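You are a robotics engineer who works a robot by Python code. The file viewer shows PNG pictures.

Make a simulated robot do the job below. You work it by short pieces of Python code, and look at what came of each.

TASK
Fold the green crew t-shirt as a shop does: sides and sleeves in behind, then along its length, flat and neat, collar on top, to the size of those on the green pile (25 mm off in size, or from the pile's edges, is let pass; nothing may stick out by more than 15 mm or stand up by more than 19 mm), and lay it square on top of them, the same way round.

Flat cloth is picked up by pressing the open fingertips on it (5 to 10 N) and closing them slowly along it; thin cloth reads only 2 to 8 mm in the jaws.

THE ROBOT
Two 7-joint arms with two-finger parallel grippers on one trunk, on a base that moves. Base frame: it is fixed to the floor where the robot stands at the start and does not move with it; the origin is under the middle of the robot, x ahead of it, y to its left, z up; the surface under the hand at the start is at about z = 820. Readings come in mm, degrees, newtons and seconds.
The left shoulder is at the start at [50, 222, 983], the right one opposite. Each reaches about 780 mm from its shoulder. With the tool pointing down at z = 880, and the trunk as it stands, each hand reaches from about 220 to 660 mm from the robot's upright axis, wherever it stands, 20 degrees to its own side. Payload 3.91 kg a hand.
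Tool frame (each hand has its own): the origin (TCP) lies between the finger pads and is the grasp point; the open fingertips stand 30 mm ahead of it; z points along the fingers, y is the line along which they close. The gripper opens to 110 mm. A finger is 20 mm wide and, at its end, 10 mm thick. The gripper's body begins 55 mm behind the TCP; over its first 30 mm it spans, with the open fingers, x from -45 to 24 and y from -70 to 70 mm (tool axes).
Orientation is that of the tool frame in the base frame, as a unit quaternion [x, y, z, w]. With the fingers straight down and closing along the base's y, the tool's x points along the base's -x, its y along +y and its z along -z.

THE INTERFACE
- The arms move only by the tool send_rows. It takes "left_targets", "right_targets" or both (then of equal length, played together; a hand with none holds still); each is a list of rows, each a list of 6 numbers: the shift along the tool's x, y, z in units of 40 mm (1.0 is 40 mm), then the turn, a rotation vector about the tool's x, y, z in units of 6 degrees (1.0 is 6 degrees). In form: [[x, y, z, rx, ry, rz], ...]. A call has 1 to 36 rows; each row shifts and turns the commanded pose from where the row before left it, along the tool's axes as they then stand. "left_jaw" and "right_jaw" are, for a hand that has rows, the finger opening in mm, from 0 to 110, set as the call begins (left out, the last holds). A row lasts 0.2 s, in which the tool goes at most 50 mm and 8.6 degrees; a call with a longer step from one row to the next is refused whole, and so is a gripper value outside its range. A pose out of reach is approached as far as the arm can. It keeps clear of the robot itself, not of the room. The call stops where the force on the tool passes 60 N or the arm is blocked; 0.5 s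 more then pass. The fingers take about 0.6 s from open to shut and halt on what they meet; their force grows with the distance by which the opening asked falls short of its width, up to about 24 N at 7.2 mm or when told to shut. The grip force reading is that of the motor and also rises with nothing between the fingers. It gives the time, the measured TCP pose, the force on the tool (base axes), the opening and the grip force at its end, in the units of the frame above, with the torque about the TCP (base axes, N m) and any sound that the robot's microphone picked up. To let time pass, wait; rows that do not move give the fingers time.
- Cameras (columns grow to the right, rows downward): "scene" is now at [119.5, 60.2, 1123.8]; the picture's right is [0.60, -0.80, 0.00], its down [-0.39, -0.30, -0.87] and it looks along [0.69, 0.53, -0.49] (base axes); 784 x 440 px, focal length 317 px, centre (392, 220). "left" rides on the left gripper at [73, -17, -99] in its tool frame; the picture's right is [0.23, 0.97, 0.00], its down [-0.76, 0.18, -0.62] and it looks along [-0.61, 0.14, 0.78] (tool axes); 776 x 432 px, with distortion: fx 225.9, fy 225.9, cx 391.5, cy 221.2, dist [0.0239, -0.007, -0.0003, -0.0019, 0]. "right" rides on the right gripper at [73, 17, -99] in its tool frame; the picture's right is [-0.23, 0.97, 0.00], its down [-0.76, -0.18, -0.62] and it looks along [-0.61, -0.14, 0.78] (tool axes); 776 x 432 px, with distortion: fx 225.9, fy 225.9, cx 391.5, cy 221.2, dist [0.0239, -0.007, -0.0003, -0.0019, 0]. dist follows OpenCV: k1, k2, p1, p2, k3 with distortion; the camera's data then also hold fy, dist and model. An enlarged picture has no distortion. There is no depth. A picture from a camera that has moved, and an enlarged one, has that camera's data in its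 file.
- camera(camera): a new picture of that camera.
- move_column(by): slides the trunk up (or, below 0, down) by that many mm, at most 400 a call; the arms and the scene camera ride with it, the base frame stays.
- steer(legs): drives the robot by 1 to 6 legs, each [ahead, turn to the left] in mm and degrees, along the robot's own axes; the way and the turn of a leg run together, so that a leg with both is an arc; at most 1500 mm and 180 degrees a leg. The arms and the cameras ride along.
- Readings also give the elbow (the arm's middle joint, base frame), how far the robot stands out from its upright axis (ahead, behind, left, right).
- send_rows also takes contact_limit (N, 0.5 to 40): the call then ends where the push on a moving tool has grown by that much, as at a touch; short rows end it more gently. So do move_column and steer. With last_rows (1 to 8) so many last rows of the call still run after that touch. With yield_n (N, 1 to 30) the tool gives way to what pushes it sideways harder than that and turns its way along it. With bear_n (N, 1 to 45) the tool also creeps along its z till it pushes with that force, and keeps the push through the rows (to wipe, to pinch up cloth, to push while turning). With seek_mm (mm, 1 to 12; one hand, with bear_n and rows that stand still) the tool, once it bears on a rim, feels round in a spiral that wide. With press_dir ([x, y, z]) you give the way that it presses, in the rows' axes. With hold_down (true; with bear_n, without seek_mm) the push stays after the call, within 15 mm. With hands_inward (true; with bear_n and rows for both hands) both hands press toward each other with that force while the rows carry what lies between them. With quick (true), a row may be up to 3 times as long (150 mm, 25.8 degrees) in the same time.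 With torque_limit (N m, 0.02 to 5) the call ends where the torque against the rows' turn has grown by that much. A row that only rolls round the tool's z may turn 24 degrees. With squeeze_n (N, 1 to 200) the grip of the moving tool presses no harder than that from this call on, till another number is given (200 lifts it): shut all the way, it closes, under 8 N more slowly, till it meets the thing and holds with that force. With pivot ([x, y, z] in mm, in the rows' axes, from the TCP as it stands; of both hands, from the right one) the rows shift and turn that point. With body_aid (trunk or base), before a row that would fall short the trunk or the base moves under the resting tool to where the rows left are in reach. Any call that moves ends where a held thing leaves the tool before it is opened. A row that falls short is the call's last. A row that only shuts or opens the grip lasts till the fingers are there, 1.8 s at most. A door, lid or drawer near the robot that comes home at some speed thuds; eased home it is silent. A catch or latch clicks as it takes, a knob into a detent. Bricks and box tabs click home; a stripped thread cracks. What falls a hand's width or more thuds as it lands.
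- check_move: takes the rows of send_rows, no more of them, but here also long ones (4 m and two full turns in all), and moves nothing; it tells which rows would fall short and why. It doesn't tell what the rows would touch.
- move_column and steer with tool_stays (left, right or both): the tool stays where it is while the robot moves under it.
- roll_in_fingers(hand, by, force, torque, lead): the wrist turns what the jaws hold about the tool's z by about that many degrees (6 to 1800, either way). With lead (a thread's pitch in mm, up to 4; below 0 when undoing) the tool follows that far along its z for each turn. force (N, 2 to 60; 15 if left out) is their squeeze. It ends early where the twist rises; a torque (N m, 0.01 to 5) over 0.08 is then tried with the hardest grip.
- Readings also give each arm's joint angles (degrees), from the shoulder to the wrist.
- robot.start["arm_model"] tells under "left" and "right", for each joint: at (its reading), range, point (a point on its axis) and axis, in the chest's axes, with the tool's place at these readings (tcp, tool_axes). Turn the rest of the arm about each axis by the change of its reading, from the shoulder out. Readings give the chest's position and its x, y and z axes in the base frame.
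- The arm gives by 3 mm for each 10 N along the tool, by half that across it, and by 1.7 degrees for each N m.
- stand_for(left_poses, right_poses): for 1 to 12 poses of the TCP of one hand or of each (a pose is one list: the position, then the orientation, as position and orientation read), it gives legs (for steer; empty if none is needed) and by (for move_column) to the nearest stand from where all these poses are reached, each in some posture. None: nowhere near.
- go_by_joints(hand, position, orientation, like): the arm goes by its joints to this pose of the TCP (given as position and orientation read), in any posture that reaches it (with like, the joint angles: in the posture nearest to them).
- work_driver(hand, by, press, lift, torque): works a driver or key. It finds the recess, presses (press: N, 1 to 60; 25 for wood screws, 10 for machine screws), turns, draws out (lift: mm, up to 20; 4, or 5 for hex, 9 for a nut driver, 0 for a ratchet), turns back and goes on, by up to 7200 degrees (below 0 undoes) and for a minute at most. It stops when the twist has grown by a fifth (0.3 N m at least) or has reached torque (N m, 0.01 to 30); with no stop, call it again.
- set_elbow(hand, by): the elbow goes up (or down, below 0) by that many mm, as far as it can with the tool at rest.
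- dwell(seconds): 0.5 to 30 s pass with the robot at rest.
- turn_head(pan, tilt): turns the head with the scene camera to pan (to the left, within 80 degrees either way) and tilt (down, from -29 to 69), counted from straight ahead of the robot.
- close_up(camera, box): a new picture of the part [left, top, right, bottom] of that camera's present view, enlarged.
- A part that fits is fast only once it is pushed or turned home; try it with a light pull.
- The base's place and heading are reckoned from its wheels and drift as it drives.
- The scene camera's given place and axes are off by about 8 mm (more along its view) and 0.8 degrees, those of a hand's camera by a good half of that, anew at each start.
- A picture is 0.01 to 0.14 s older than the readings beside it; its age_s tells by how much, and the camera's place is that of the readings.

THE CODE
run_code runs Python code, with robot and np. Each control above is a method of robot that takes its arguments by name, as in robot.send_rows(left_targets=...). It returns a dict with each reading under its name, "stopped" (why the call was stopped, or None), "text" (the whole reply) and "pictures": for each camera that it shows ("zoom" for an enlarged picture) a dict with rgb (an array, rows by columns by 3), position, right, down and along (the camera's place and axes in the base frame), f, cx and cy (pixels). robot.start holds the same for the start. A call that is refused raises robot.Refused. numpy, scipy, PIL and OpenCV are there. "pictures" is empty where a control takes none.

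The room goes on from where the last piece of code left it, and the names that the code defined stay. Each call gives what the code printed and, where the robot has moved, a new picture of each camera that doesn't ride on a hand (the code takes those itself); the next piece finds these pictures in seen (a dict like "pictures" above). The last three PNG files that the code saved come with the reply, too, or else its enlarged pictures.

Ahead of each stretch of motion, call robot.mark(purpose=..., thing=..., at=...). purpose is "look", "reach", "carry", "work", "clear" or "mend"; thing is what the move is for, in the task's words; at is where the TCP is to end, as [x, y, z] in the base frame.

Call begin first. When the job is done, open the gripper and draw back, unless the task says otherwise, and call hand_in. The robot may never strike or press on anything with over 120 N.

Request:
begin()

```text
The code runs in /workdir/runs/start0.
time_s: 0.0
left_position: [315.9, 412.4, 1128.2]
left_orientation: [-0.001, 1.0, 0.0, -0.001]
left_force: [0.0, 0.0, 0.0]
left_torque: [0.0, 0.0, 0.0]
left_width: 110.0
left_grasp_force: 0.4
left_joint angles: [5.8, 140.3, 9.4, 82.0, 140.1, -107.9, 2.2]
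left_elbow: [46.0, 410.0, 1215.0]
right_position: [403.3, 4.5, 1106.8]
right_orientation: [0.0, 1.0, 0.0, 0.0]
right_force: [0.0, 0.0, 0.0]
right_torque: [0.0, 0.0, 0.0]
right_width: 110.0
right_grasp_force: 0.1
right_joint angles: [148.8, -0.4, -122.0, 61.4, -26.3, 99.4, -130.7]
right_elbow: [213.0, -203.0, 1232.0]
trunk travel left (down, up): [-225.0, 257.0]
robot x, y, heading: [-2.5, -0.6, 0.1]
stands out: [450.0, 290.0, 480.0, 290.0]
chest position: [-0.0, 0.0, 983.2]
chest axes: [[1.0, 0.0, 0.0], [0.0, 1.0, 0.0], [0.0, 0.0, 1.0]]
head pan, tilt: [37.2, 29.6]
at 0 s; pictures: scene
```

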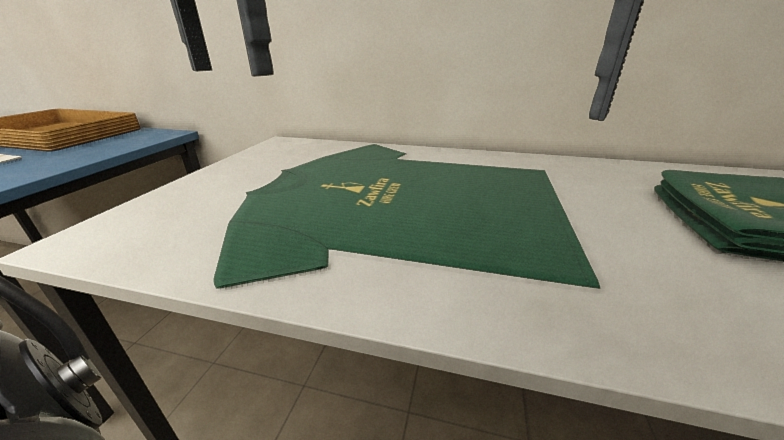

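```python
from PIL import Image
import cv2, json
def save(p, name):
    Image.fromarray(np.asarray(p['rgb']).astype(np.uint8)).save(name)
P={}
for c in ['scene','left','right']:
    r=robot.camera(camera=c)
    p=r['pictures'][c]
    P[c]=p
    print(c,{k:v for k,v in p.items() if k!='rgb'})
    save(p,c+'0.png')
print(robot.start['arm_model'])
print(robot.start.keys())
```

```text
scene {'position': array([ 119.5,   60.2, 1123.8]), 'right': array([ 0.604, -0.797,  0.   ]), 'down': array([-0.3935, -0.2982, -0.8696]), 'along': array([ 0.6931,  0.5252, -0.4937]), 'f': 317.3, 'cx': 392.0, 'cy': 220.0, 'age_s': 0.029}
left {'position': array([ 242.1,  395.8, 1227.8]), 'right': array([-2.291e-01,  9.734e-01, -2.000e-04]), 'down': array([0.7613, 0.1793, 0.623 ]), 'along': array([ 0.6065,  0.1426, -0.7822]), 'f': 225.9, 'cx': 391.5, 'cy': 221.2, 'fy': 225.9, 'dist': array([ 0.0239, -0.007 , -0.0003, -0.0019,  0.    ]), 'model': 'radial', 'age_s': 0.043}
right {'position': array([ 329.9,   21.2, 1204.8]), 'right': array([2.263e-01, 9.740e-01, 2.000e-04]), 'down': array([ 0.7611, -0.1771,  0.624 ]), 'along': array([ 0.6079, -0.1411, -0.7815]), 'f': 225.9, 'cx': 391.5, 'cy': 221.2, 'fy': 225.9, 'dist': array([ 0.0239, -0.007 , -0.0003, -0.0019,  0.    ]), 'model': 'radial', 'age_s': 0.032}
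{'left': {'at': [5.77, 140.34, 9.38, 82.03, 140.11, -107.94, 2.23], 'range': [[-66.0, 170.0], [-23.0, 147.0], [-147.0, 147.0], [2.0, 144.0], [-164.0, 164.0], [-115.0, 115.0], [-172.0, 172.0]], 'point': [[50.0, 157.8, 0.0], [50.0, 222.2, 0.0], [43.1, 279.2, 68.4], [46.4, 409.7, 232.0], [129.8, 419.4, 274.9], [316.1, 412.4, 335.0], [316.0, 412.4, 280.0]], 'axis': [[0.0, -1.0, 0.0], [0.9949, 0.0, 0.1005], [0.0774, -0.6383, -0.7659], [0.2255, 0.7595, -0.6101], [-0.951, 0.0358, -0.307], [-0.0375, -0.9993, -0.0003], [0.0011, -0.0003, 1.0]], 'slides': [False, False, False, False, False, False, False], 'tcp': [315.9, 412.4, 145.0], 'tool_axes': [[-1.0, -0.0014, 0.0011], [-0.0014, 1.0, 0.0003], [-0.0011, 0.0003, -1.0]]}, 'right': {'at': [148.76, -0.39, -121.97, 61.44, -26.25, 99.36, -130.67], 'range': [[-66.0, 170.0], [-23.0, 147.0], [-147.0, 147.0], [2.0, 144.0], [-164.0, 164.0], [-115.0, 115.0], [-172.0, 172.0]], 'point': [[50.0, -157.8, 0.0], [50.0, -222.2, 0.0], [96.3, -221.6, 76.3], [213.3, -203.2, 248.9], [277.4, -142.2, 281.6], [403.3, 4.3, 313.5], [403.3, 4.4, 258.5]], 'axis': [[0.0, -1.0, 0.0], [0.855, 0.0, -0.5186], [0.5186, 0.0069, 0.855], [-0.7272, 0.5294, 0.4368], [0.6429, 0.7484, 0.1632], [-0.7586, 0.6515, 0.0005], [0.0, 0.0008, -1.0]], 'slides': [False, False, False, False, False, False, False], 'tcp': [403.3, 4.5, 123.5], 'tool_axes': [[-1.0, -0.0003, 0.0], [-0.0003, 1.0, 0.0008], [0.0, 0.0008, -1.0]]}}
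dict_keys(['stopped', 'text', 'time_s', 'left_position', 'left_orientation', 'left_force', 'left_torque', 'left_width', 'left_grasp_force', 'left_joint angles', 'left_elbow', 'right_position', 'right_orientation', 'right_force', 'right_torque', 'right_width', 'right_grasp_force', 'right_joint angles', 'right_elbow', 'trunk travel left (down, up)', 'robot x, y, heading', 'stands out', 'chest position', 'chest axes', 'head pan, tilt', 'pictures', 'arm_model'])
at 0 s; pictures: scene0.png, left0.png, right0.png
```

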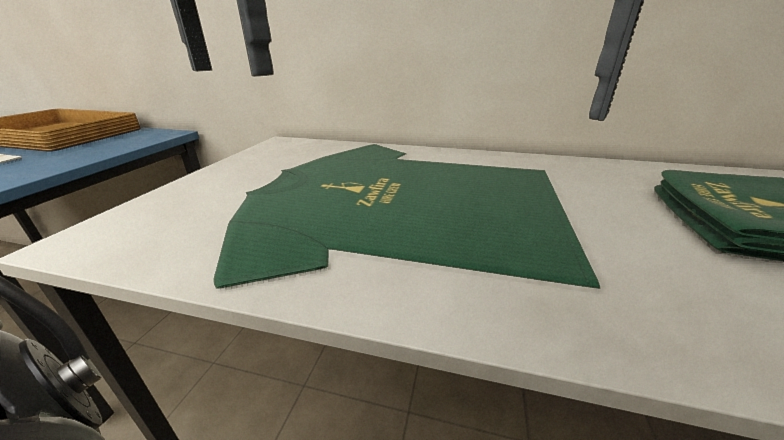

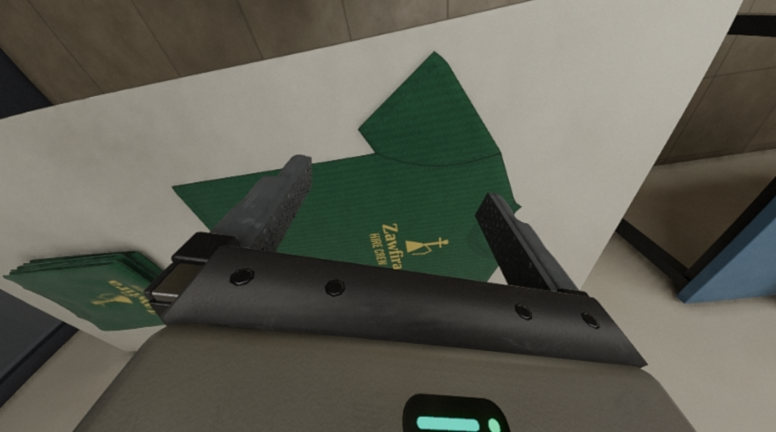

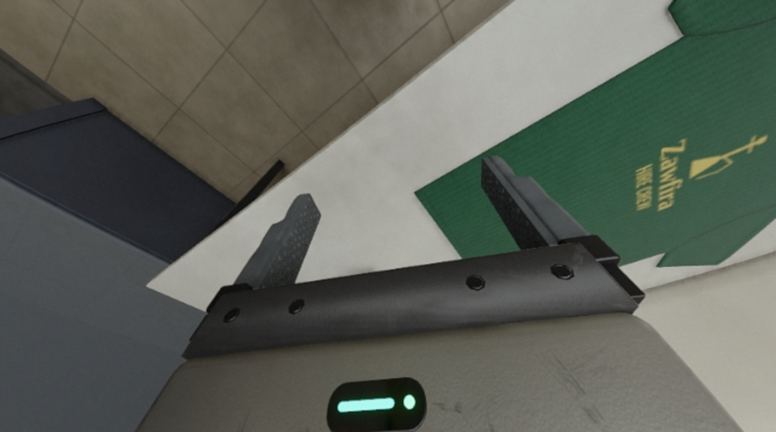

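```python
def proj(p, X):
    X=np.asarray(X,float); d=X-np.asarray(p['position'])
    x=d@np.asarray(p['right']); y=d@np.asarray(p['down']); z=d@np.asarray(p['along'])
    z=np.where(z<1,np.nan,z)
    a=x/z;b=y/z
    if p.get('dist') is not None:
        k1,k2,p1,p2,k3=p['dist']; r2=a*a+b*b
        s=1+k1*r2+k2*r2*r2+k3*r2**3
        bad=r2>5
        a,b=a*s+2*p1*a*b+p2*(r2+2*a*a), b*s+p1*(r2+2*b*b)+2*p2*a*b
        a=np.where(bad,np.nan,a)
    return np.stack([p['f']*a+p['cx'],p.get('fy',p['f'])*b+p['cy']],-1)
def ray(p,u,v):
    if p.get('dist') is not None:
        K=np.array([[p['f'],0,p['cx']],[0,p.get('fy',p['f']),p['cy']],[0,0,1]])
        a,b=cv2.undistortPoints(np.array([[[u,v]]],float),K,np.asarray(p['dist'],float))[0,0]
    else: a,b=(u-p['cx'])/p['f'],(v-p['cy'])/p['f']
    d=a*np.asarray(p['right'])+b*np.asarray(p['down'])+np.asarray(p['along'])
    return d/np.linalg.norm(d)
def hit(p,u,v,z=820):
    d=ray(p,u,v); o=np.asarray(p['position']); return o+d*(z-o[2])/d[2]
def top(p,name,z=820,xr=(150,1050),yr=(-500,900),s=1.0,grid=50):
    xs=np.arange(xr[1],xr[0],-1/s); ys=np.arange(yr[1],yr[0],-1/s)
    X,Y=np.meshgrid(xs,ys,indexing='ij')
    uv=proj(p,np.stack([X,Y,np.full_like(X,z)],-1)); uv=np.nan_to_num(uv,nan=-10).astype(np.float32)
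    im=cv2.remap(np.asarray(p['rgb']).astype(np.uint8),uv[...,0],uv[...,1],cv2.INTER_CUBIC)
    im=np.ascontiguousarray(im)
    raw=im.copy()
    if grid:
        ov=im.copy()
        for x in range(int(np.ceil(xr[0]/grid)*grid),xr[1],grid):
            r=int((xr[1]-x)*s); cv2.line(ov,(0,r),(im.shape[1],r),(255,0,0),1)
        for y in range(int(np.ceil(yr[0]/grid)*grid),yr[1],grid):
            c=int((yr[1]-y)*s); cv2.line(ov,(c,0),(c,im.shape[0]),(255,0,0),1)
        im=cv2.addWeighted(im,0.75,ov,0.25,0)
        for x in range(int(np.ceil(xr[0]/grid)*grid),xr[1],grid):
            r=int((xr[1]-x)*s); cv2.putText(im,str(x),(2,r-2),0,0.4,(255,255,0),1)
        for y in range(int(np.ceil(yr[0]/grid)*grid),yr[1],grid):
            c=int((yr[1]-y)*s); cv2.putText(im,str(y),(c+2,12),0,0.4,(255,255,0),1)
    if name: Image.fromarray(im).save(name)
    return raw
top(P['scene'],'t0.png')
robot.mark(purpose='look',thing='green pile',at=[403,4,1107])
r=robot.turn_head(pan=-5,tilt=33)
r=robot.camera(camera='scene'); P['s1']=r['pictures']['scene']
print({k:v for k,v in P['s1'].items() if k!='rgb'})
top(P['s1'],'t1.png')
top(P['left'],'t2.png')
```

```text
{'position': array([ 137.6,   -8.4, 1118. ]), 'right': array([-0.086 , -0.9963,  0.    ]), 'down': array([-0.5414,  0.0468, -0.8394]), 'along': array([ 0.8363, -0.0722, -0.5435]), 'f': 317.3, 'cx': 392.0, 'cy': 220.0, 'age_s': 0.056}
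at 1 s; pictures: scene, t0.png, t1.png, t2.png
```

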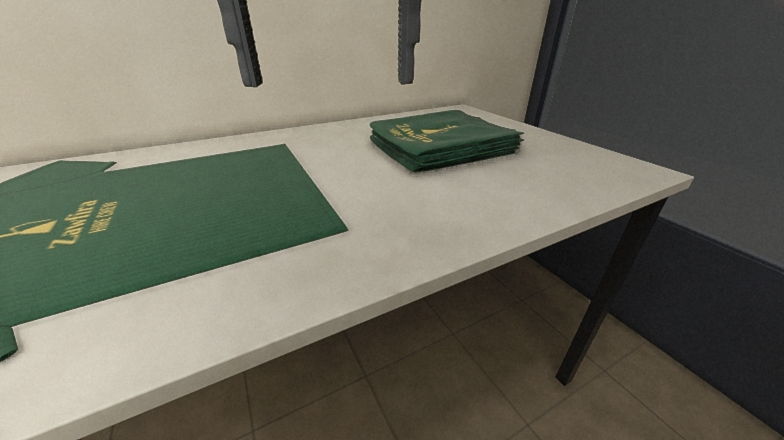

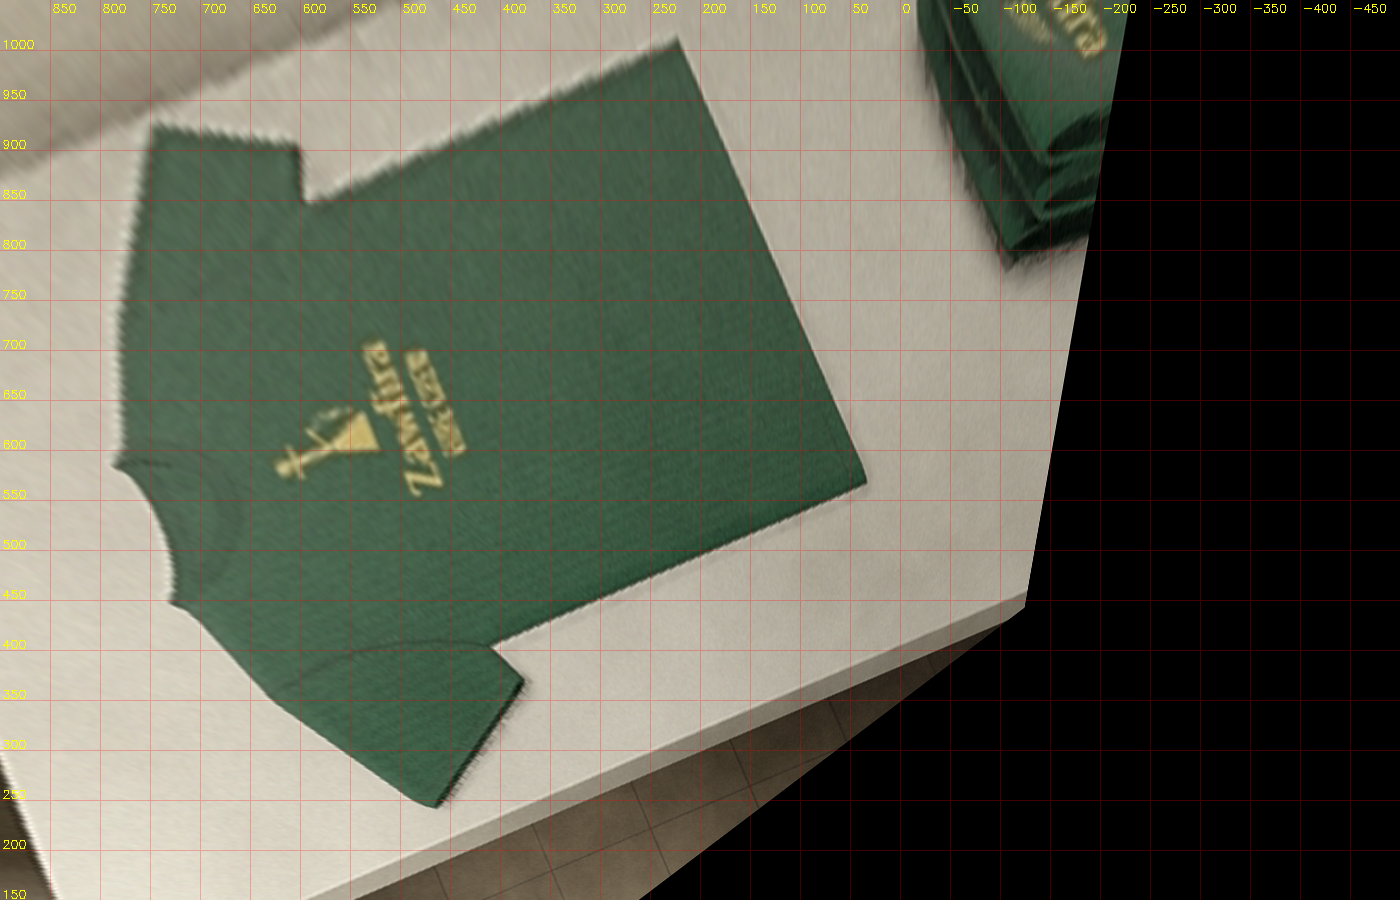

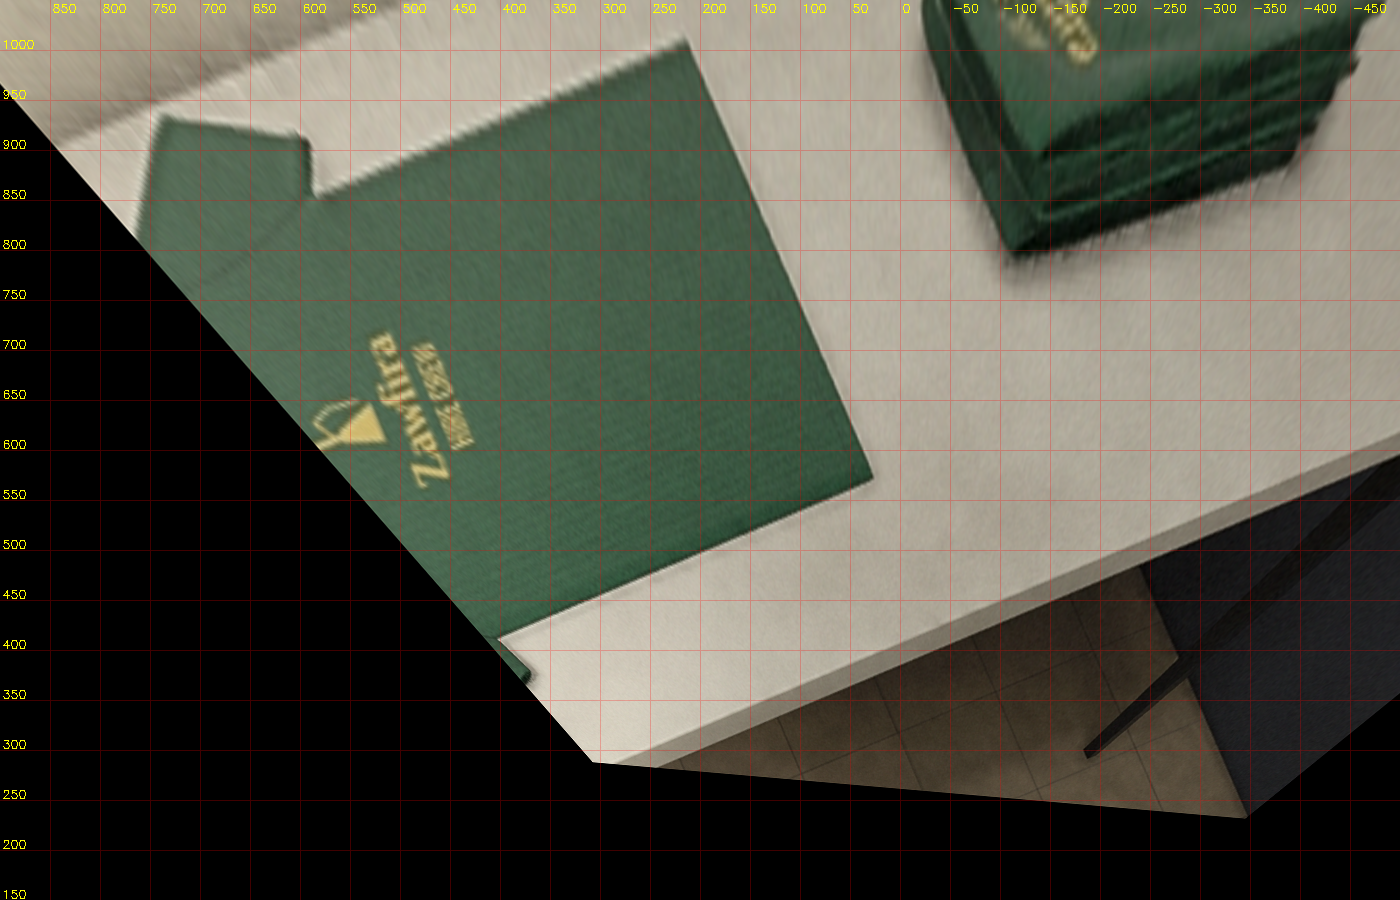

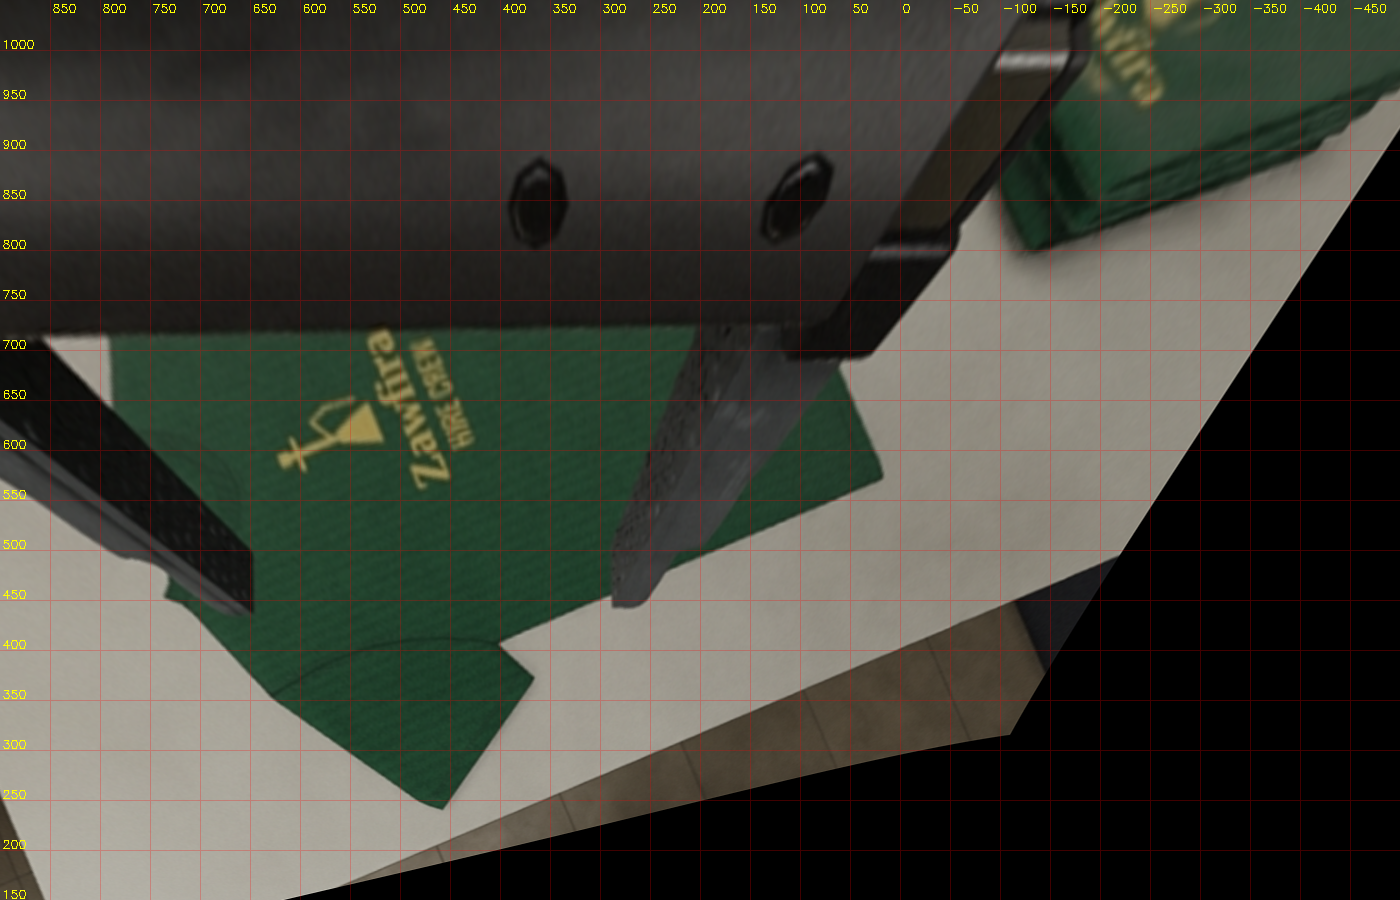

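```python
r=robot.close_up(camera='scene',box=[355,85,545,192]); P['pz']=r['pictures']['zoom']; save(P['pz'],'pz.png')
print({k:v for k,v in P['pz'].items() if k!='rgb'}, P['pz']['rgb'].shape)
r=robot.close_up(camera='left',box=[0,230,200,341]); P['pzl']=r['pictures']['zoom']; save(P['pzl'],'pzl.png')
print({k:v for k,v in P['pzl'].items() if k!='rgb'})
r=robot.close_up(camera='left',box=[330,30,560,290]); P['szl']=r['pictures']['zoom']; save(P['szl'],'szl.png')
```

```text
{'position': array([ 137.6,   -8.4, 1118. ]), 'right': array([-0.086 , -0.9963,  0.    ]), 'down': array([-0.5414,  0.0468, -0.8394]), 'along': array([ 0.8363, -0.0722, -0.5435]), 'f': 1304.9, 'cx': 153.5, 'cy': 555.1, 'age_s': 0.056} (440, 784, 3)
{'position': array([ 242.1,  395.8, 1227.8]), 'right': array([-2.292e-01,  9.734e-01, -2.000e-04]), 'down': array([0.7613, 0.1793, 0.623 ]), 'along': array([ 0.6065,  0.1427, -0.7822]), 'f': 883.8, 'cx': 1509.4, 'cy': -31.3, 'age_s': 0.037}
at 1 s; pictures: pz.png, pzl.png, szl.png
```

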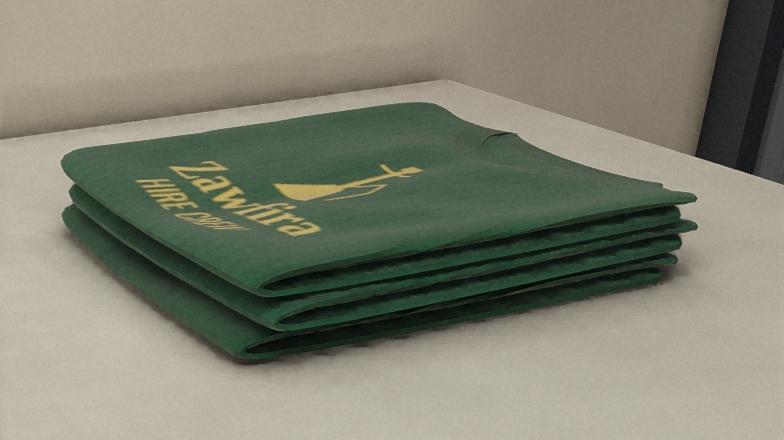

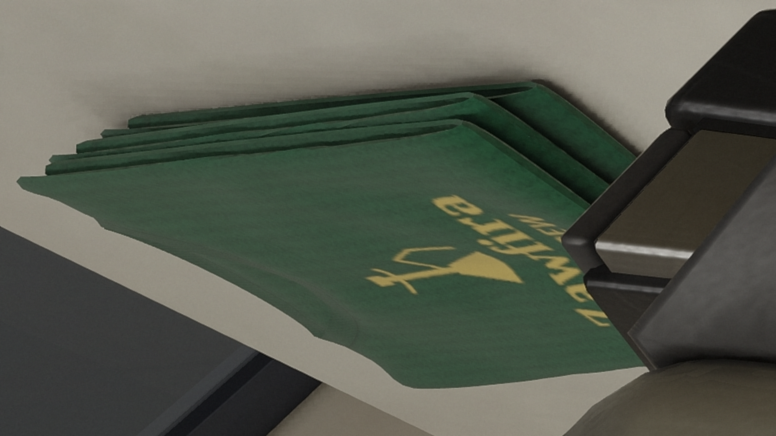

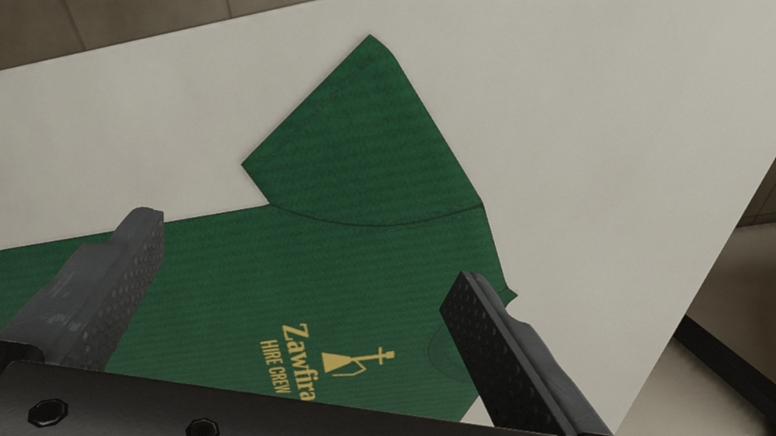

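```python
def tri(obs):
    A=np.zeros((3,3));b=np.zeros(3)
    for p,u,v in obs:
        d=ray(p,u,v);o=np.asarray(p['position']);M=np.eye(3)-np.outer(d,d);A+=M;b+=M@o
    X=np.linalg.solve(A,b)
    e=[np.linalg.norm(np.cross(X-np.asarray(p['position']),ray(p,u,v))) for p,u,v in obs]
    return X,np.round(e,1)
TH=np.radians(22.9)
U=np.array([np.cos(TH),np.sin(TH),0]);V=np.array([-np.sin(TH),np.cos(TH),0]);Z=np.array([0,0,1.])
def T(X): X=np.asarray(X,float); return np.round(np.array([X@U,X@V,X[2]]),1)
def B(u,v,z): return u*U+v*V+z*Z
for n,a,b in [('NR',(696,198),(17,182)),('NL',(258,288),(470,123)),('FR',(432,103),(408,386)),('botNL',(240,357),(540,83)),('lamp',(420,170),(366,279)),('lampbase',(308,200),(486,254)),('collar',(516,133),(318,337))]:
    X,e=tri([(P['pz'],*a),(P['pzl'],*b)]); print(n,T(X),e)
for z in (860,870,880):
    print(z,[T(hit(P['pz'],*a,z)) for a in [(696,198),(258,288),(62,160),(432,103)]])
print('shirt')
for n,a,b in [('hemN',(600,288),(172,186)),('sleevetip',(216,288),(435,51)),('sl2',(328,265),(358,129)),('pit',(329,250),(375,153)),('neck',(247,192),(521,206))]:
    X,e=tri([(P['scene'],*a),(P['left'],*b)]); print(n,T(X),e,T(hit(P['scene'],*a)),T(hit(P['left'],*b)))
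def topT(p,name,z=820,ur=(330,1200),vr=(-850,700),s=1.0,grid=50):
    us=np.arange(ur[1],ur[0],-1/s); vs=np.arange(vr[1],vr[0],-1/s)
    X,Y=np.meshgrid(us,vs,indexing='ij')
    W=X[...,None]*U+Y[...,None]*V+z*Z
    uv=proj(p,W); uv=np.nan_to_num(uv,nan=-10).astype(np.float32)
    im=np.ascontiguousarray(cv2.remap(np.asarray(p['rgb']).astype(np.uint8),uv[...,0],uv[...,1],cv2.INTER_CUBIC))
    raw=im.copy()
    if grid:
        ov=im.copy()
        gu=range(int(np.ceil(ur[0]/grid)*grid),ur[1],grid); gv=range(int(np.ceil(vr[0]/grid)*grid),vr[1],grid)
        for x in gu:
            r=int((ur[1]-x)*s); cv2.line(ov,(0,r),(im.shape[1],r),(255,0,0),1)
        for y in gv:
            c=int((vr[1]-y)*s); cv2.line(ov,(c,0),(c,im.shape[0]),(255,0,0),1)
        im=cv2.addWeighted(im,0.75,ov,0.25,0)
        for x in gu:
            r=int((ur[1]-x)*s); cv2.putText(im,str(x),(2,r-2),0,0.4,(255,255,0),1)
        for y in gv:
            c=int((vr[1]-y)*s); cv2.putText(im,str(y),(c+2,12),0,0.4,(255,255,0),1)
    if name: Image.fromarray(im).save(name)
    return raw
topT(P['scene'],'t0.png',vr=(-500,750));topT(P['s1'],'t1.png',vr=(-1000,300));topT(P['pz'],'t2.png',z=868,ur=(600,1050),vr=(-800,-350),s=2);
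```

```text
NR [ 661.4 -718.8  875.1] [5.6 5.6]
NL [ 669.6 -412.   867.9] [2.6 2.6]
FR [ 928.5 -728.1  872.3] [6. 6.]
botNL [ 675.3 -406.5  828.9] [3.7 3.7]
lamp [ 789.9 -609.9  873.8] [5.9 5.9]
lampbase [ 789.4 -523.2  865.5] [4.2 4.2]
collar [ 870.1 -762.5  859.2] [5.8 5.8]
860 [array([ 682.3, -742.9,  860. ]), array([ 681.1, -418.6,  860. ]), array([ 944.3, -424. ,  860. ]), array([ 949.7, -744. ,  860. ])]
870 [array([ 660.7, -716.5,  870. ]), array([ 659.4, -404.7,  870. ]), array([ 912.5, -409.9,  870. ]), array([ 917.6, -717.5,  870. ])]
880 [array([ 639. , -690.1,  880. ]), array([ 637.8, -390.9,  880. ]), array([ 880.7, -395.9,  880. ]), array([ 885.6, -691. ,  880. ])]
shirt
hemN [ 527.8 -188.1  830. ] [3.6 3.6] [ 536.3 -190.9  820. ] [ 533.8 -204.9  820. ]
sleevetip [400.3 329.5 823.3] [0.1 0.1] [403.2 333.1 820. ] [400.6 329.9 820. ]
sl2 [482.4 195.9 828.4] [1.7 1.7] [490.6 202.1 820. ] [485.9 193.  820. ]
pit [529.9 215.2 821.2] [2.9 2.9] [528.5 217.3 820. ] [532.6 212.9 820. ]
neck [707.6 505.  814. ] [0.1 0.1] [696.4 495.5 820. ] [702.9 501.6 820. ]
at 1 s; pictures: t0.png, t1.png, t2.png
```

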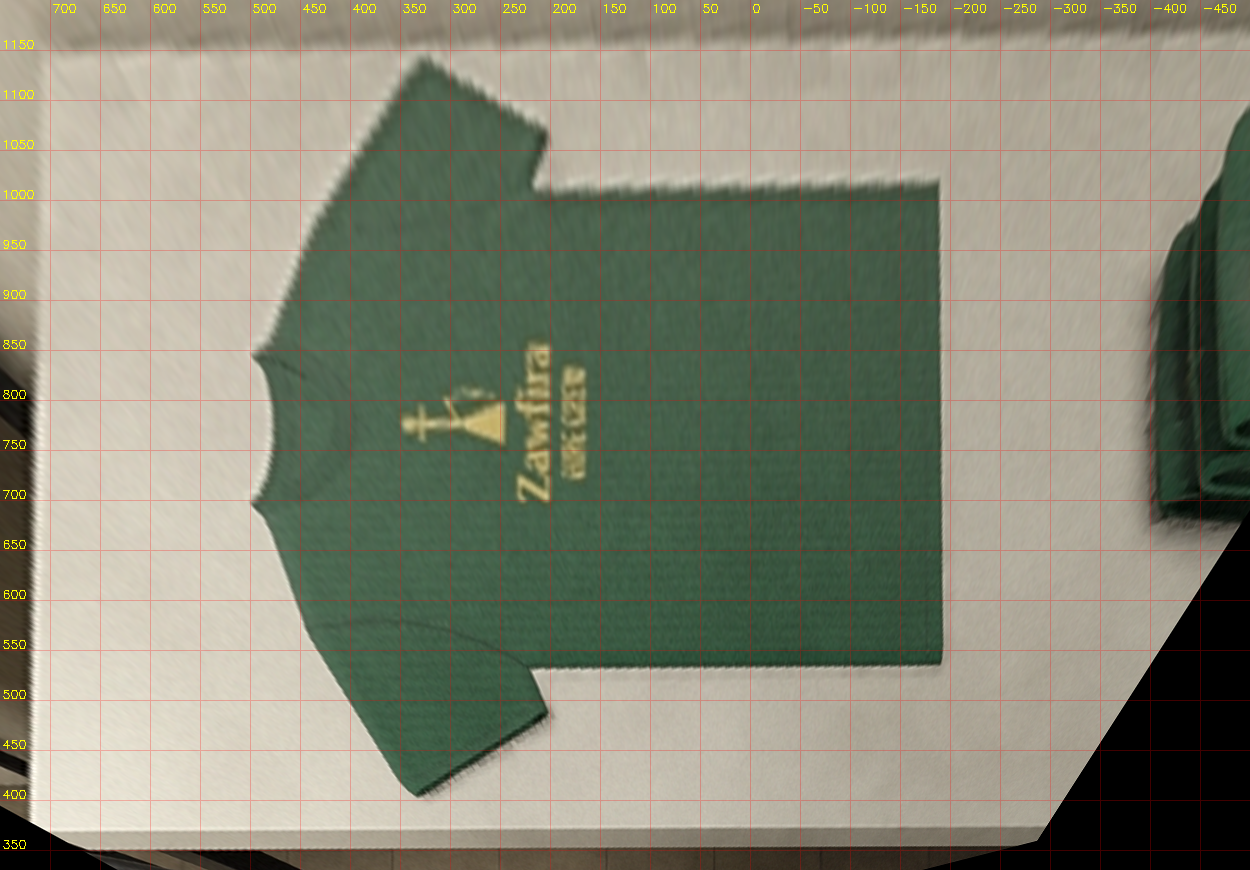

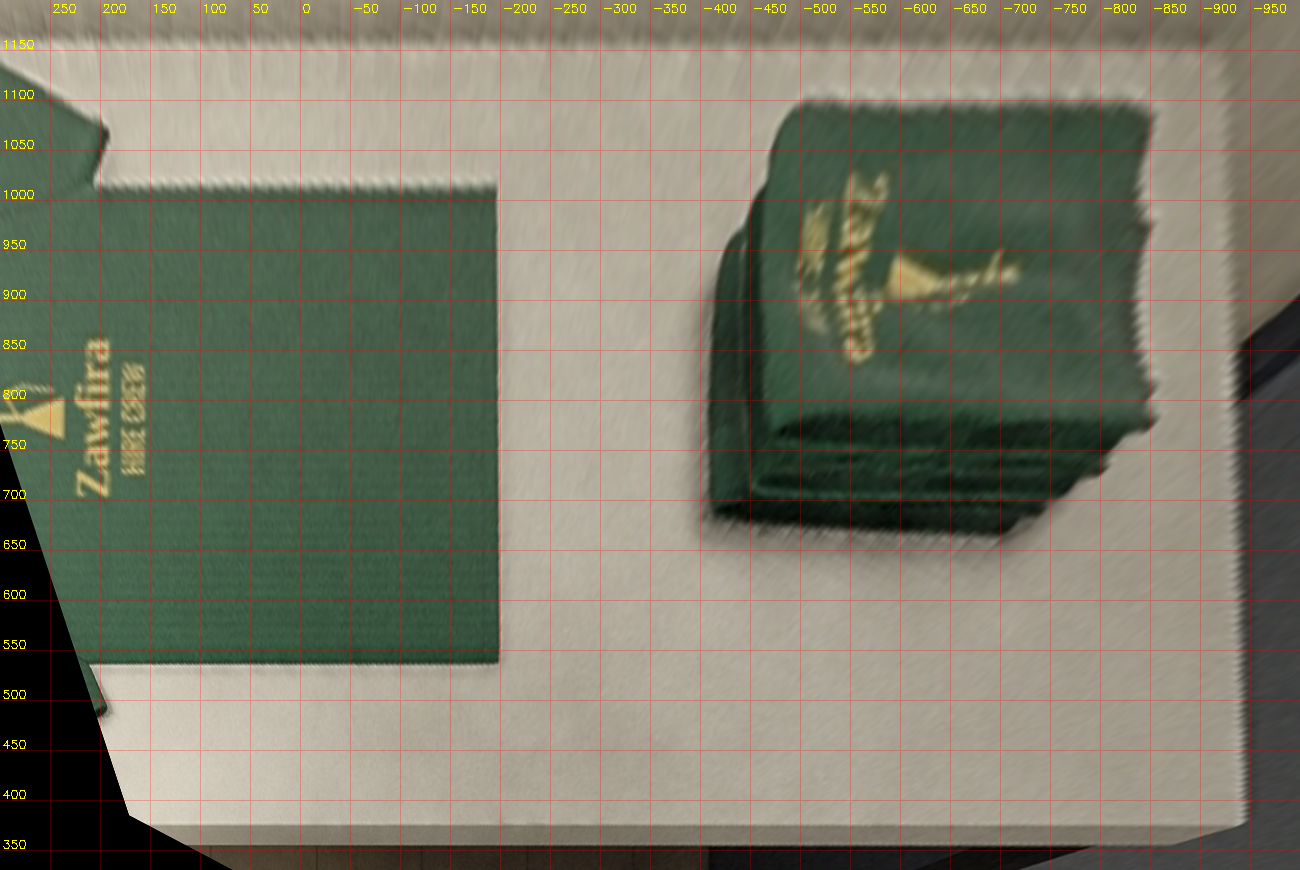

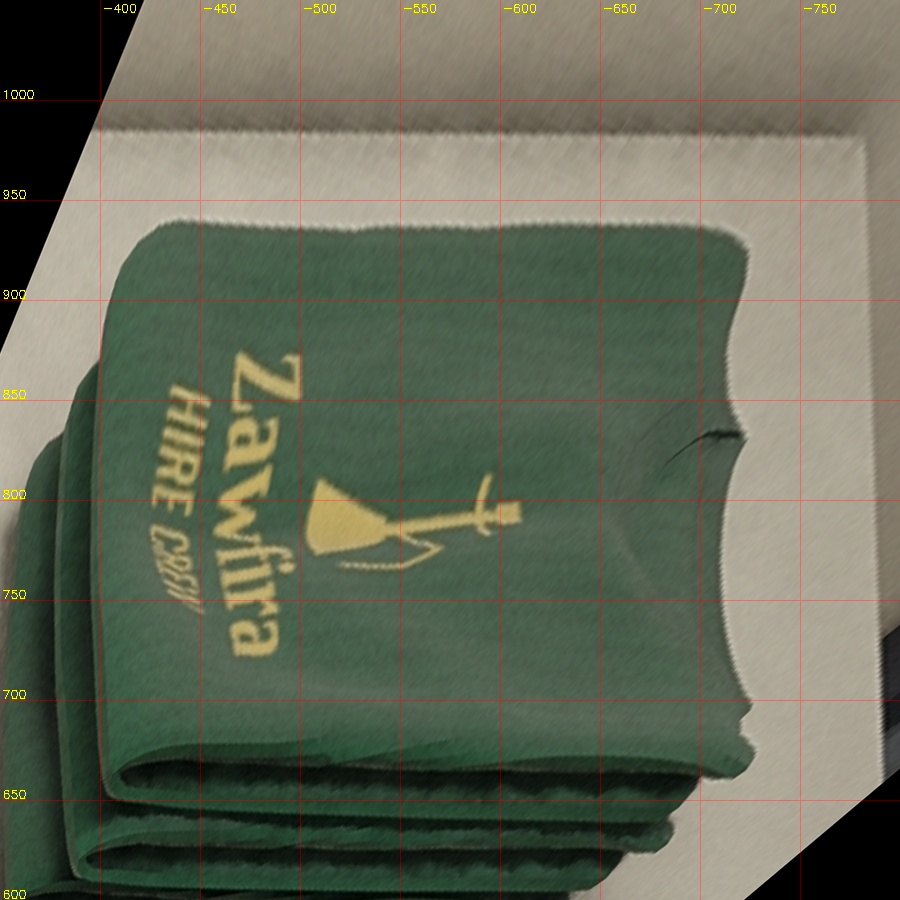

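```python
r=robot.close_up(camera='scene',box=[0,290,130,363]); save(r['pictures']['zoom'],'a.png')
r=robot.close_up(camera='scene',box=[260,180,390,253]); save(r['pictures']['zoom'],'b.png')
r=robot.close_up(camera='left',box=[420,150,570,300]); save(r['pictures']['zoom'],'c.png')
```

```text
at 1 s; pictures: a.png, b.png, c.png
```

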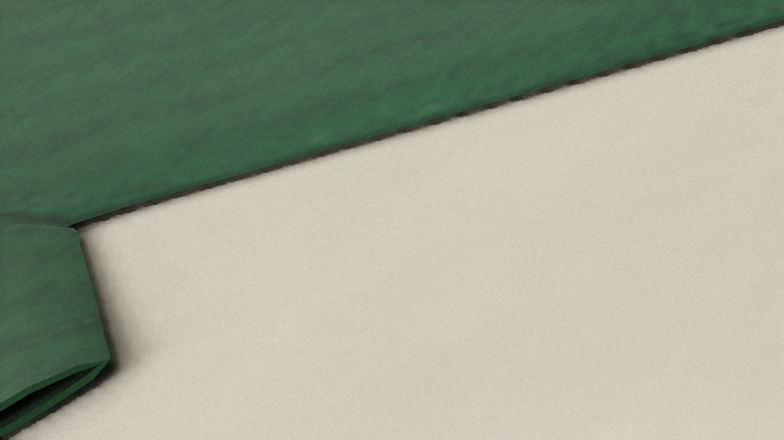

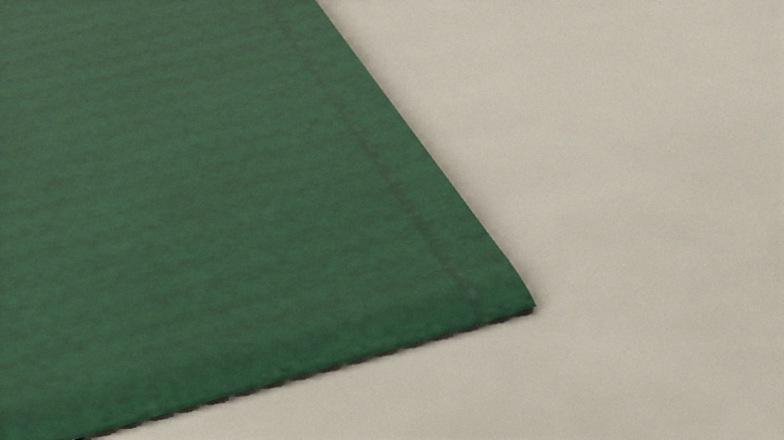

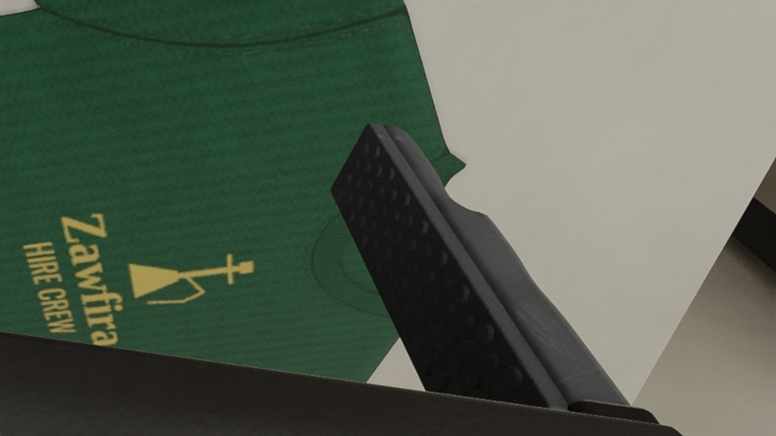

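```python
robot.mark(purpose='look',thing='room between the base and the table',at=[403,4,1107])
r=robot.turn_head(pan=15,tilt=69)
r=robot.camera(camera='scene'); P['down']=r['pictures']['scene']
print({k:v for k,v in P['down'].items() if k!='rgb'})
im=np.asarray(P['down']['rgb']).astype(float)
Image.fromarray((255*(im/255)**0.6).astype(np.uint8)).resize((1568,880),Image.BICUBIC).save('a.png')
```

```text
{'position': array([  97.8,   15.5, 1067.1]), 'right': array([ 0.2585, -0.966 ,  0.    ]), 'down': array([-0.9001, -0.2409, -0.3631]), 'along': array([ 0.3507,  0.0939, -0.9318]), 'f': 317.3, 'cx': 392.0, 'cy': 220.0, 'age_s': 0.047}
at 3 s; pictures: scene, a.png
```

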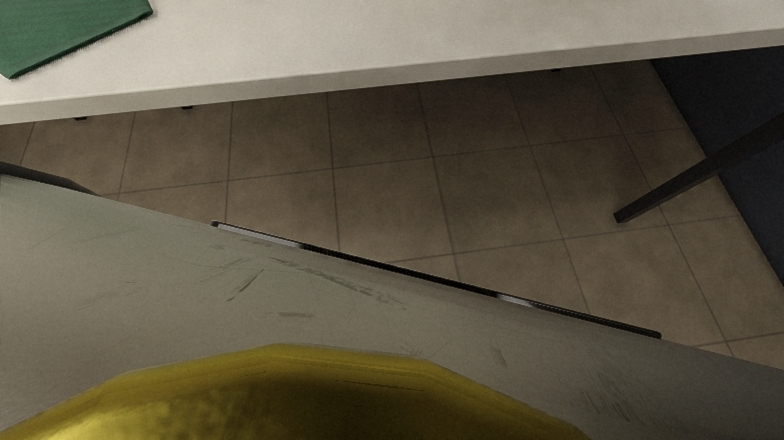

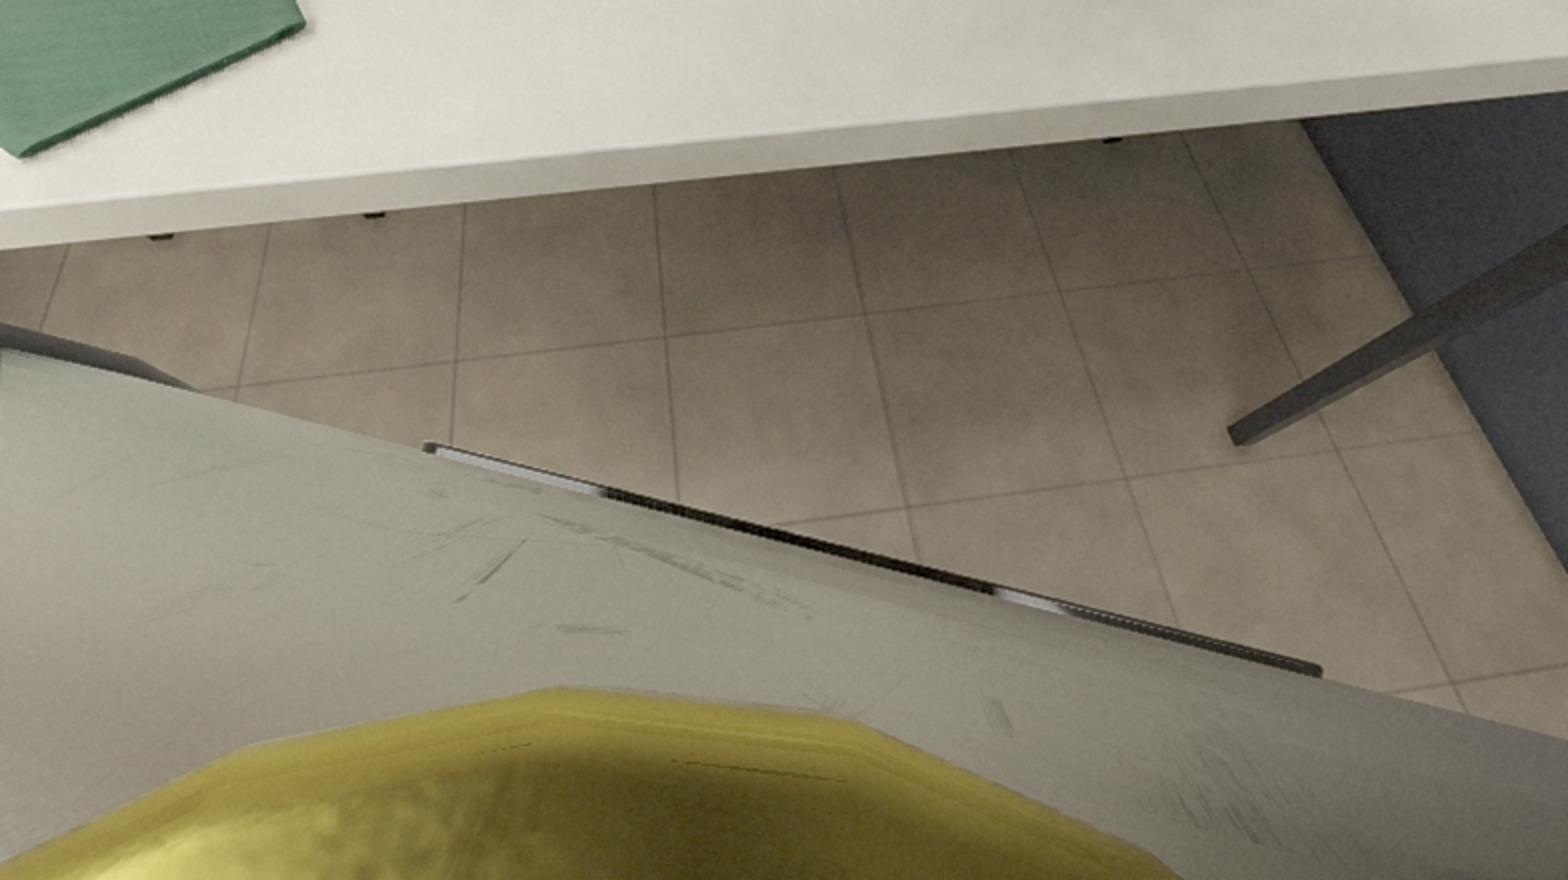

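```python
from scipy.spatial.transform import Rotation as Rot, Slerp
from scipy.optimize import least_squares
AM=robot.start['arm_model']
def fk(h,q,full=False):
    m=AM[h]; R=np.eye(3); t=np.zeros(3); pts=[]
    for i in range(7):
        a=np.array(m['axis'][i]);a=a/np.linalg.norm(a);p=np.array(m['point'][i])
        pts.append(R@p+t)
        Ri=Rot.from_rotvec(a*np.radians(q[i]-m['at'][i])).as_matrix()
        t=R@(p-Ri@p)+t; R=R@Ri
    pos=R@np.array(m['tcp'])+t; Rt=R@np.array(m['tool_axes']).T
    return (pos,Rt,pts) if full else (pos,Rt)
def ik(h,pos,Rt,q0,w=0.02,qref=None):
    rg=np.array(AM[h]['range']); mid=rg.mean(1); half=(rg[:,1]-rg[:,0])/2
    def f(q):
        p,R=fk(h,q)
        return np.r_[p-pos,200*Rot.from_matrix(R@Rt.T).as_rotvec(),w*30*((q-mid)/half)**3 if qref is None else w*(q-qref)]
    s=least_squares(f,np.clip(q0,rg[:,0]+1,rg[:,1]-1),bounds=(rg[:,0],rg[:,1]))
    return s.x,np.linalg.norm(s.fun[:6])
def Rxz(x,z):
    z=np.array(z,float);z/=np.linalg.norm(z);x=np.array(x,float);x-=z*(x@z);x/=np.linalg.norm(x)
    return np.stack([x,np.cross(z,x),z],1)
np.set_printoptions(precision=1,suppress=True,linewidth=160)
for q0 in ([30,50,0,70,0,60,0],[30,50,0,70,140,-60,0],[30,50,0,70,-140,-60,0]):
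  print('seed',q0)
  q=np.array(q0,float)
  for pos in [(560,310,850-1170),(450,310,1100-1170),(280,310,1350-1230),(280,310,1200-1170),(450,310,1000-1170),(610,310,850-1170)]:
    q,e=ik('left',np.array(pos,float),Rxz([0,1,0],[0,0,-1]),q)
    print(pos,q,round(e,1),fk('left',q,True)[2][3])
print(fk('right',AM['left']['at']))
```

```text
seed [30, 50, 0, 70, 0, 60, 0]
(560, 310, -320) [ 76.7  37.5 -92.1  57.1 -93.4  75.7 110.2] 0.0 [291.4 387.6 -57.8]
(450, 310, -70) [ 118.5   57.3 -106.1   94.6  -74.3   97.   126.1] 0.0 [208.1 462.3  79.6]
(280, 310, 120) [ 170.    58.9 -125.5  103.9  -44.9  115.   133.2] 12.4 [ 90.6 468.7 163.1]
(280, 310, 30) [ 149.5   73.  -108.   119.4  -54.4  115.   141.8] 0.0 [108.8 501.2  87.7]
(450, 310, -170) [100.1  60.7 -99.5  99.2 -85.2  88.6 128.1] 0.0 [211.1 472.   25.3]
(610, 310, -320) [ 76.7  20.2 -88.7  23.5 -91.9  77.2  93.3] 0.0 [328.6 306.4 -65.6]
seed [30, 50, 0, 70, 140, -60, 0]
(560, 310, -320) [ 72.6  37.4 -83.4  57.1  80.6 -79.1 -70.2] 0.0 [287.9 387.1 -72.3]
(450, 310, -70) [ 115.6   57.7 -102.1   94.5  104.3  -98.6  -53.5] 0.0 [210.1 463.3  72.1]
(280, 310, 120) [ 170.    58.9 -125.5  103.8  135.1 -115.   -46.8] 12.4 [ 90.6 468.6 163.2]
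(280, 310, 30) [ 149.5   73.  -108.   119.4  125.6 -115.   -38.2] 0.0 [108.8 501.2  87.7]
(450, 310, -170) [ 97.5  60.8 -96.   99.2  93.7 -89.9 -51.8] 0.0 [211.3 472.4  19.1]
(610, 310, -320) [ 73.5  19.7 -72.7  23.4  73.3 -80.3 -87.2] 0.0 [326.6 304.5 -75.7]
seed [30, 50, 0, 70, -140, -60, 0]
(560, 310, -320) [ 72.6  37.4 -83.4  57.1  80.6 -79.1 -70.2] 0.0 [287.9 387.1 -72.3]
(450, 310, -70) [ 115.6   57.7 -102.1   94.5  104.3  -98.6  -53.5] 0.0 [210.1 463.3  72.1]
(280, 310, 120) [ 170.    58.9 -125.5  103.8  135.1 -115.   -46.8] 12.4 [ 90.6 468.6 163.2]
(280, 310, 30) [ 149.5   73.  -108.   119.4  125.6 -115.   -38.2] 0.0 [108.8 501.2  87.7]
(450, 310, -170) [ 97.5  60.8 -96.   99.2  93.7 -89.9 -51.8] 0.0 [211.3 472.4  19.1]
(610, 310, -320) [ 73.5  19.7 -72.7  23.4  73.3 -80.3 -87.2] 0.0 [326.6 304.5 -75.7]
(array([ 315.7, -412.4,  145. ]), array([[-1.,  0., -0.],
       [ 0.,  1., -0.],
       [ 0., -0., -1.]]))
at 3 s; pictures: none, as the robot has not moved
```

```python
S={}
def upd(r,show=True):
    S.update({k:v for k,v in r.items() if k not in('pictures','text')})
    if show:
        print('t',r.get('time_s'),'stopped:',r.get('stopped'))
        for h in('left','right'):
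            print(' ',h,T(S[h+'_position']),'F',T(S[h+'_force']),'w',S[h+'_width'],'g',S[h+'_grasp_force'],'q',np.array(S[h+'_joint angles']))
        x,y,hd=S['robot x, y, heading']; print('  robot',T([x,y,0])[:2],round(hd-np.degrees(TH),1),'chest z',S['chest position'][2])
    return r
def shot(c,key=None):
    p=robot.camera(camera=c)['pictures'][c]
    if key: P[key]=p
    return p
def zoom(c,box,key=None):
    p=robot.close_up(camera=c,box=[int(b) for b in box])['pictures']['zoom']
    if key: P[key]=p
    return p
robot.mark(purpose='reach',thing='green crew t-shirt',at=B(642,440,850).tolist())
upd(robot.move_column(by=190))
x,y,hd=S['robot x, y, heading']
d=B(65,134,0)[:2]-np.array([x,y]); a=np.degrees(np.arctan2(d[1],d[0]))
r=upd(robot.steer(legs=[[0,a-hd],[float(np.linalg.norm(d)),0],[0,np.degrees(TH)-a]]))
upd(robot.turn_head(pan=0,tilt=45),False)
p=shot('scene','s2'); print({k:v for k,v in p.items() if k!='rgb'})
topT(p,'t0.png',vr=(-500,750));
```

```text
t 5.8 stopped: None
  left [ 451.6  257.1 1317.4] F [-2.2 -0.8 -1.2] w 110.0 g 0.0 q [   5.9  140.3    9.2   82.3  140.1 -107.7    2.3]
  right [ 373.3 -153.  1296.2] F [-1.3  0.7 -2.7] w 110.0 g 0.1 q [ 148.7   -0.3 -121.9   61.7  -26.4   99.2 -130.5]
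  robot [-2.5  0.4] -22.8 chest z 1173.6
t 13.7 stopped: None
  left [ 387.4  541.7 1318.5] F [-0.6 -1.4 -0.9] w 110.0 g 0.0 q [   5.9  140.3    9.3   82.1  140.1 -108.     2.2]
  right [ 470.4  132.3 1296.6] F [-0.1  0.4 -1.6] w 110.0 g 0.1 q [ 148.6   -0.2 -121.6   61.6  -26.6   99.3 -130.5]
  robot [ 68.  133.4] -0.6 chest z 1173.6
{'position': array([ 129.5,  196.9, 1288.7]), 'right': array([ 0.4, -0.9,  0. ]), 'down': array([-0.7, -0.3, -0.7]), 'along': array([ 0.7,  0.3, -0.7]), 'f': 317.3, 'cx': 392.0, 'cy': 220.0, 'age_s': 0.027}
at 15 s; pictures: scene, t0.png
```

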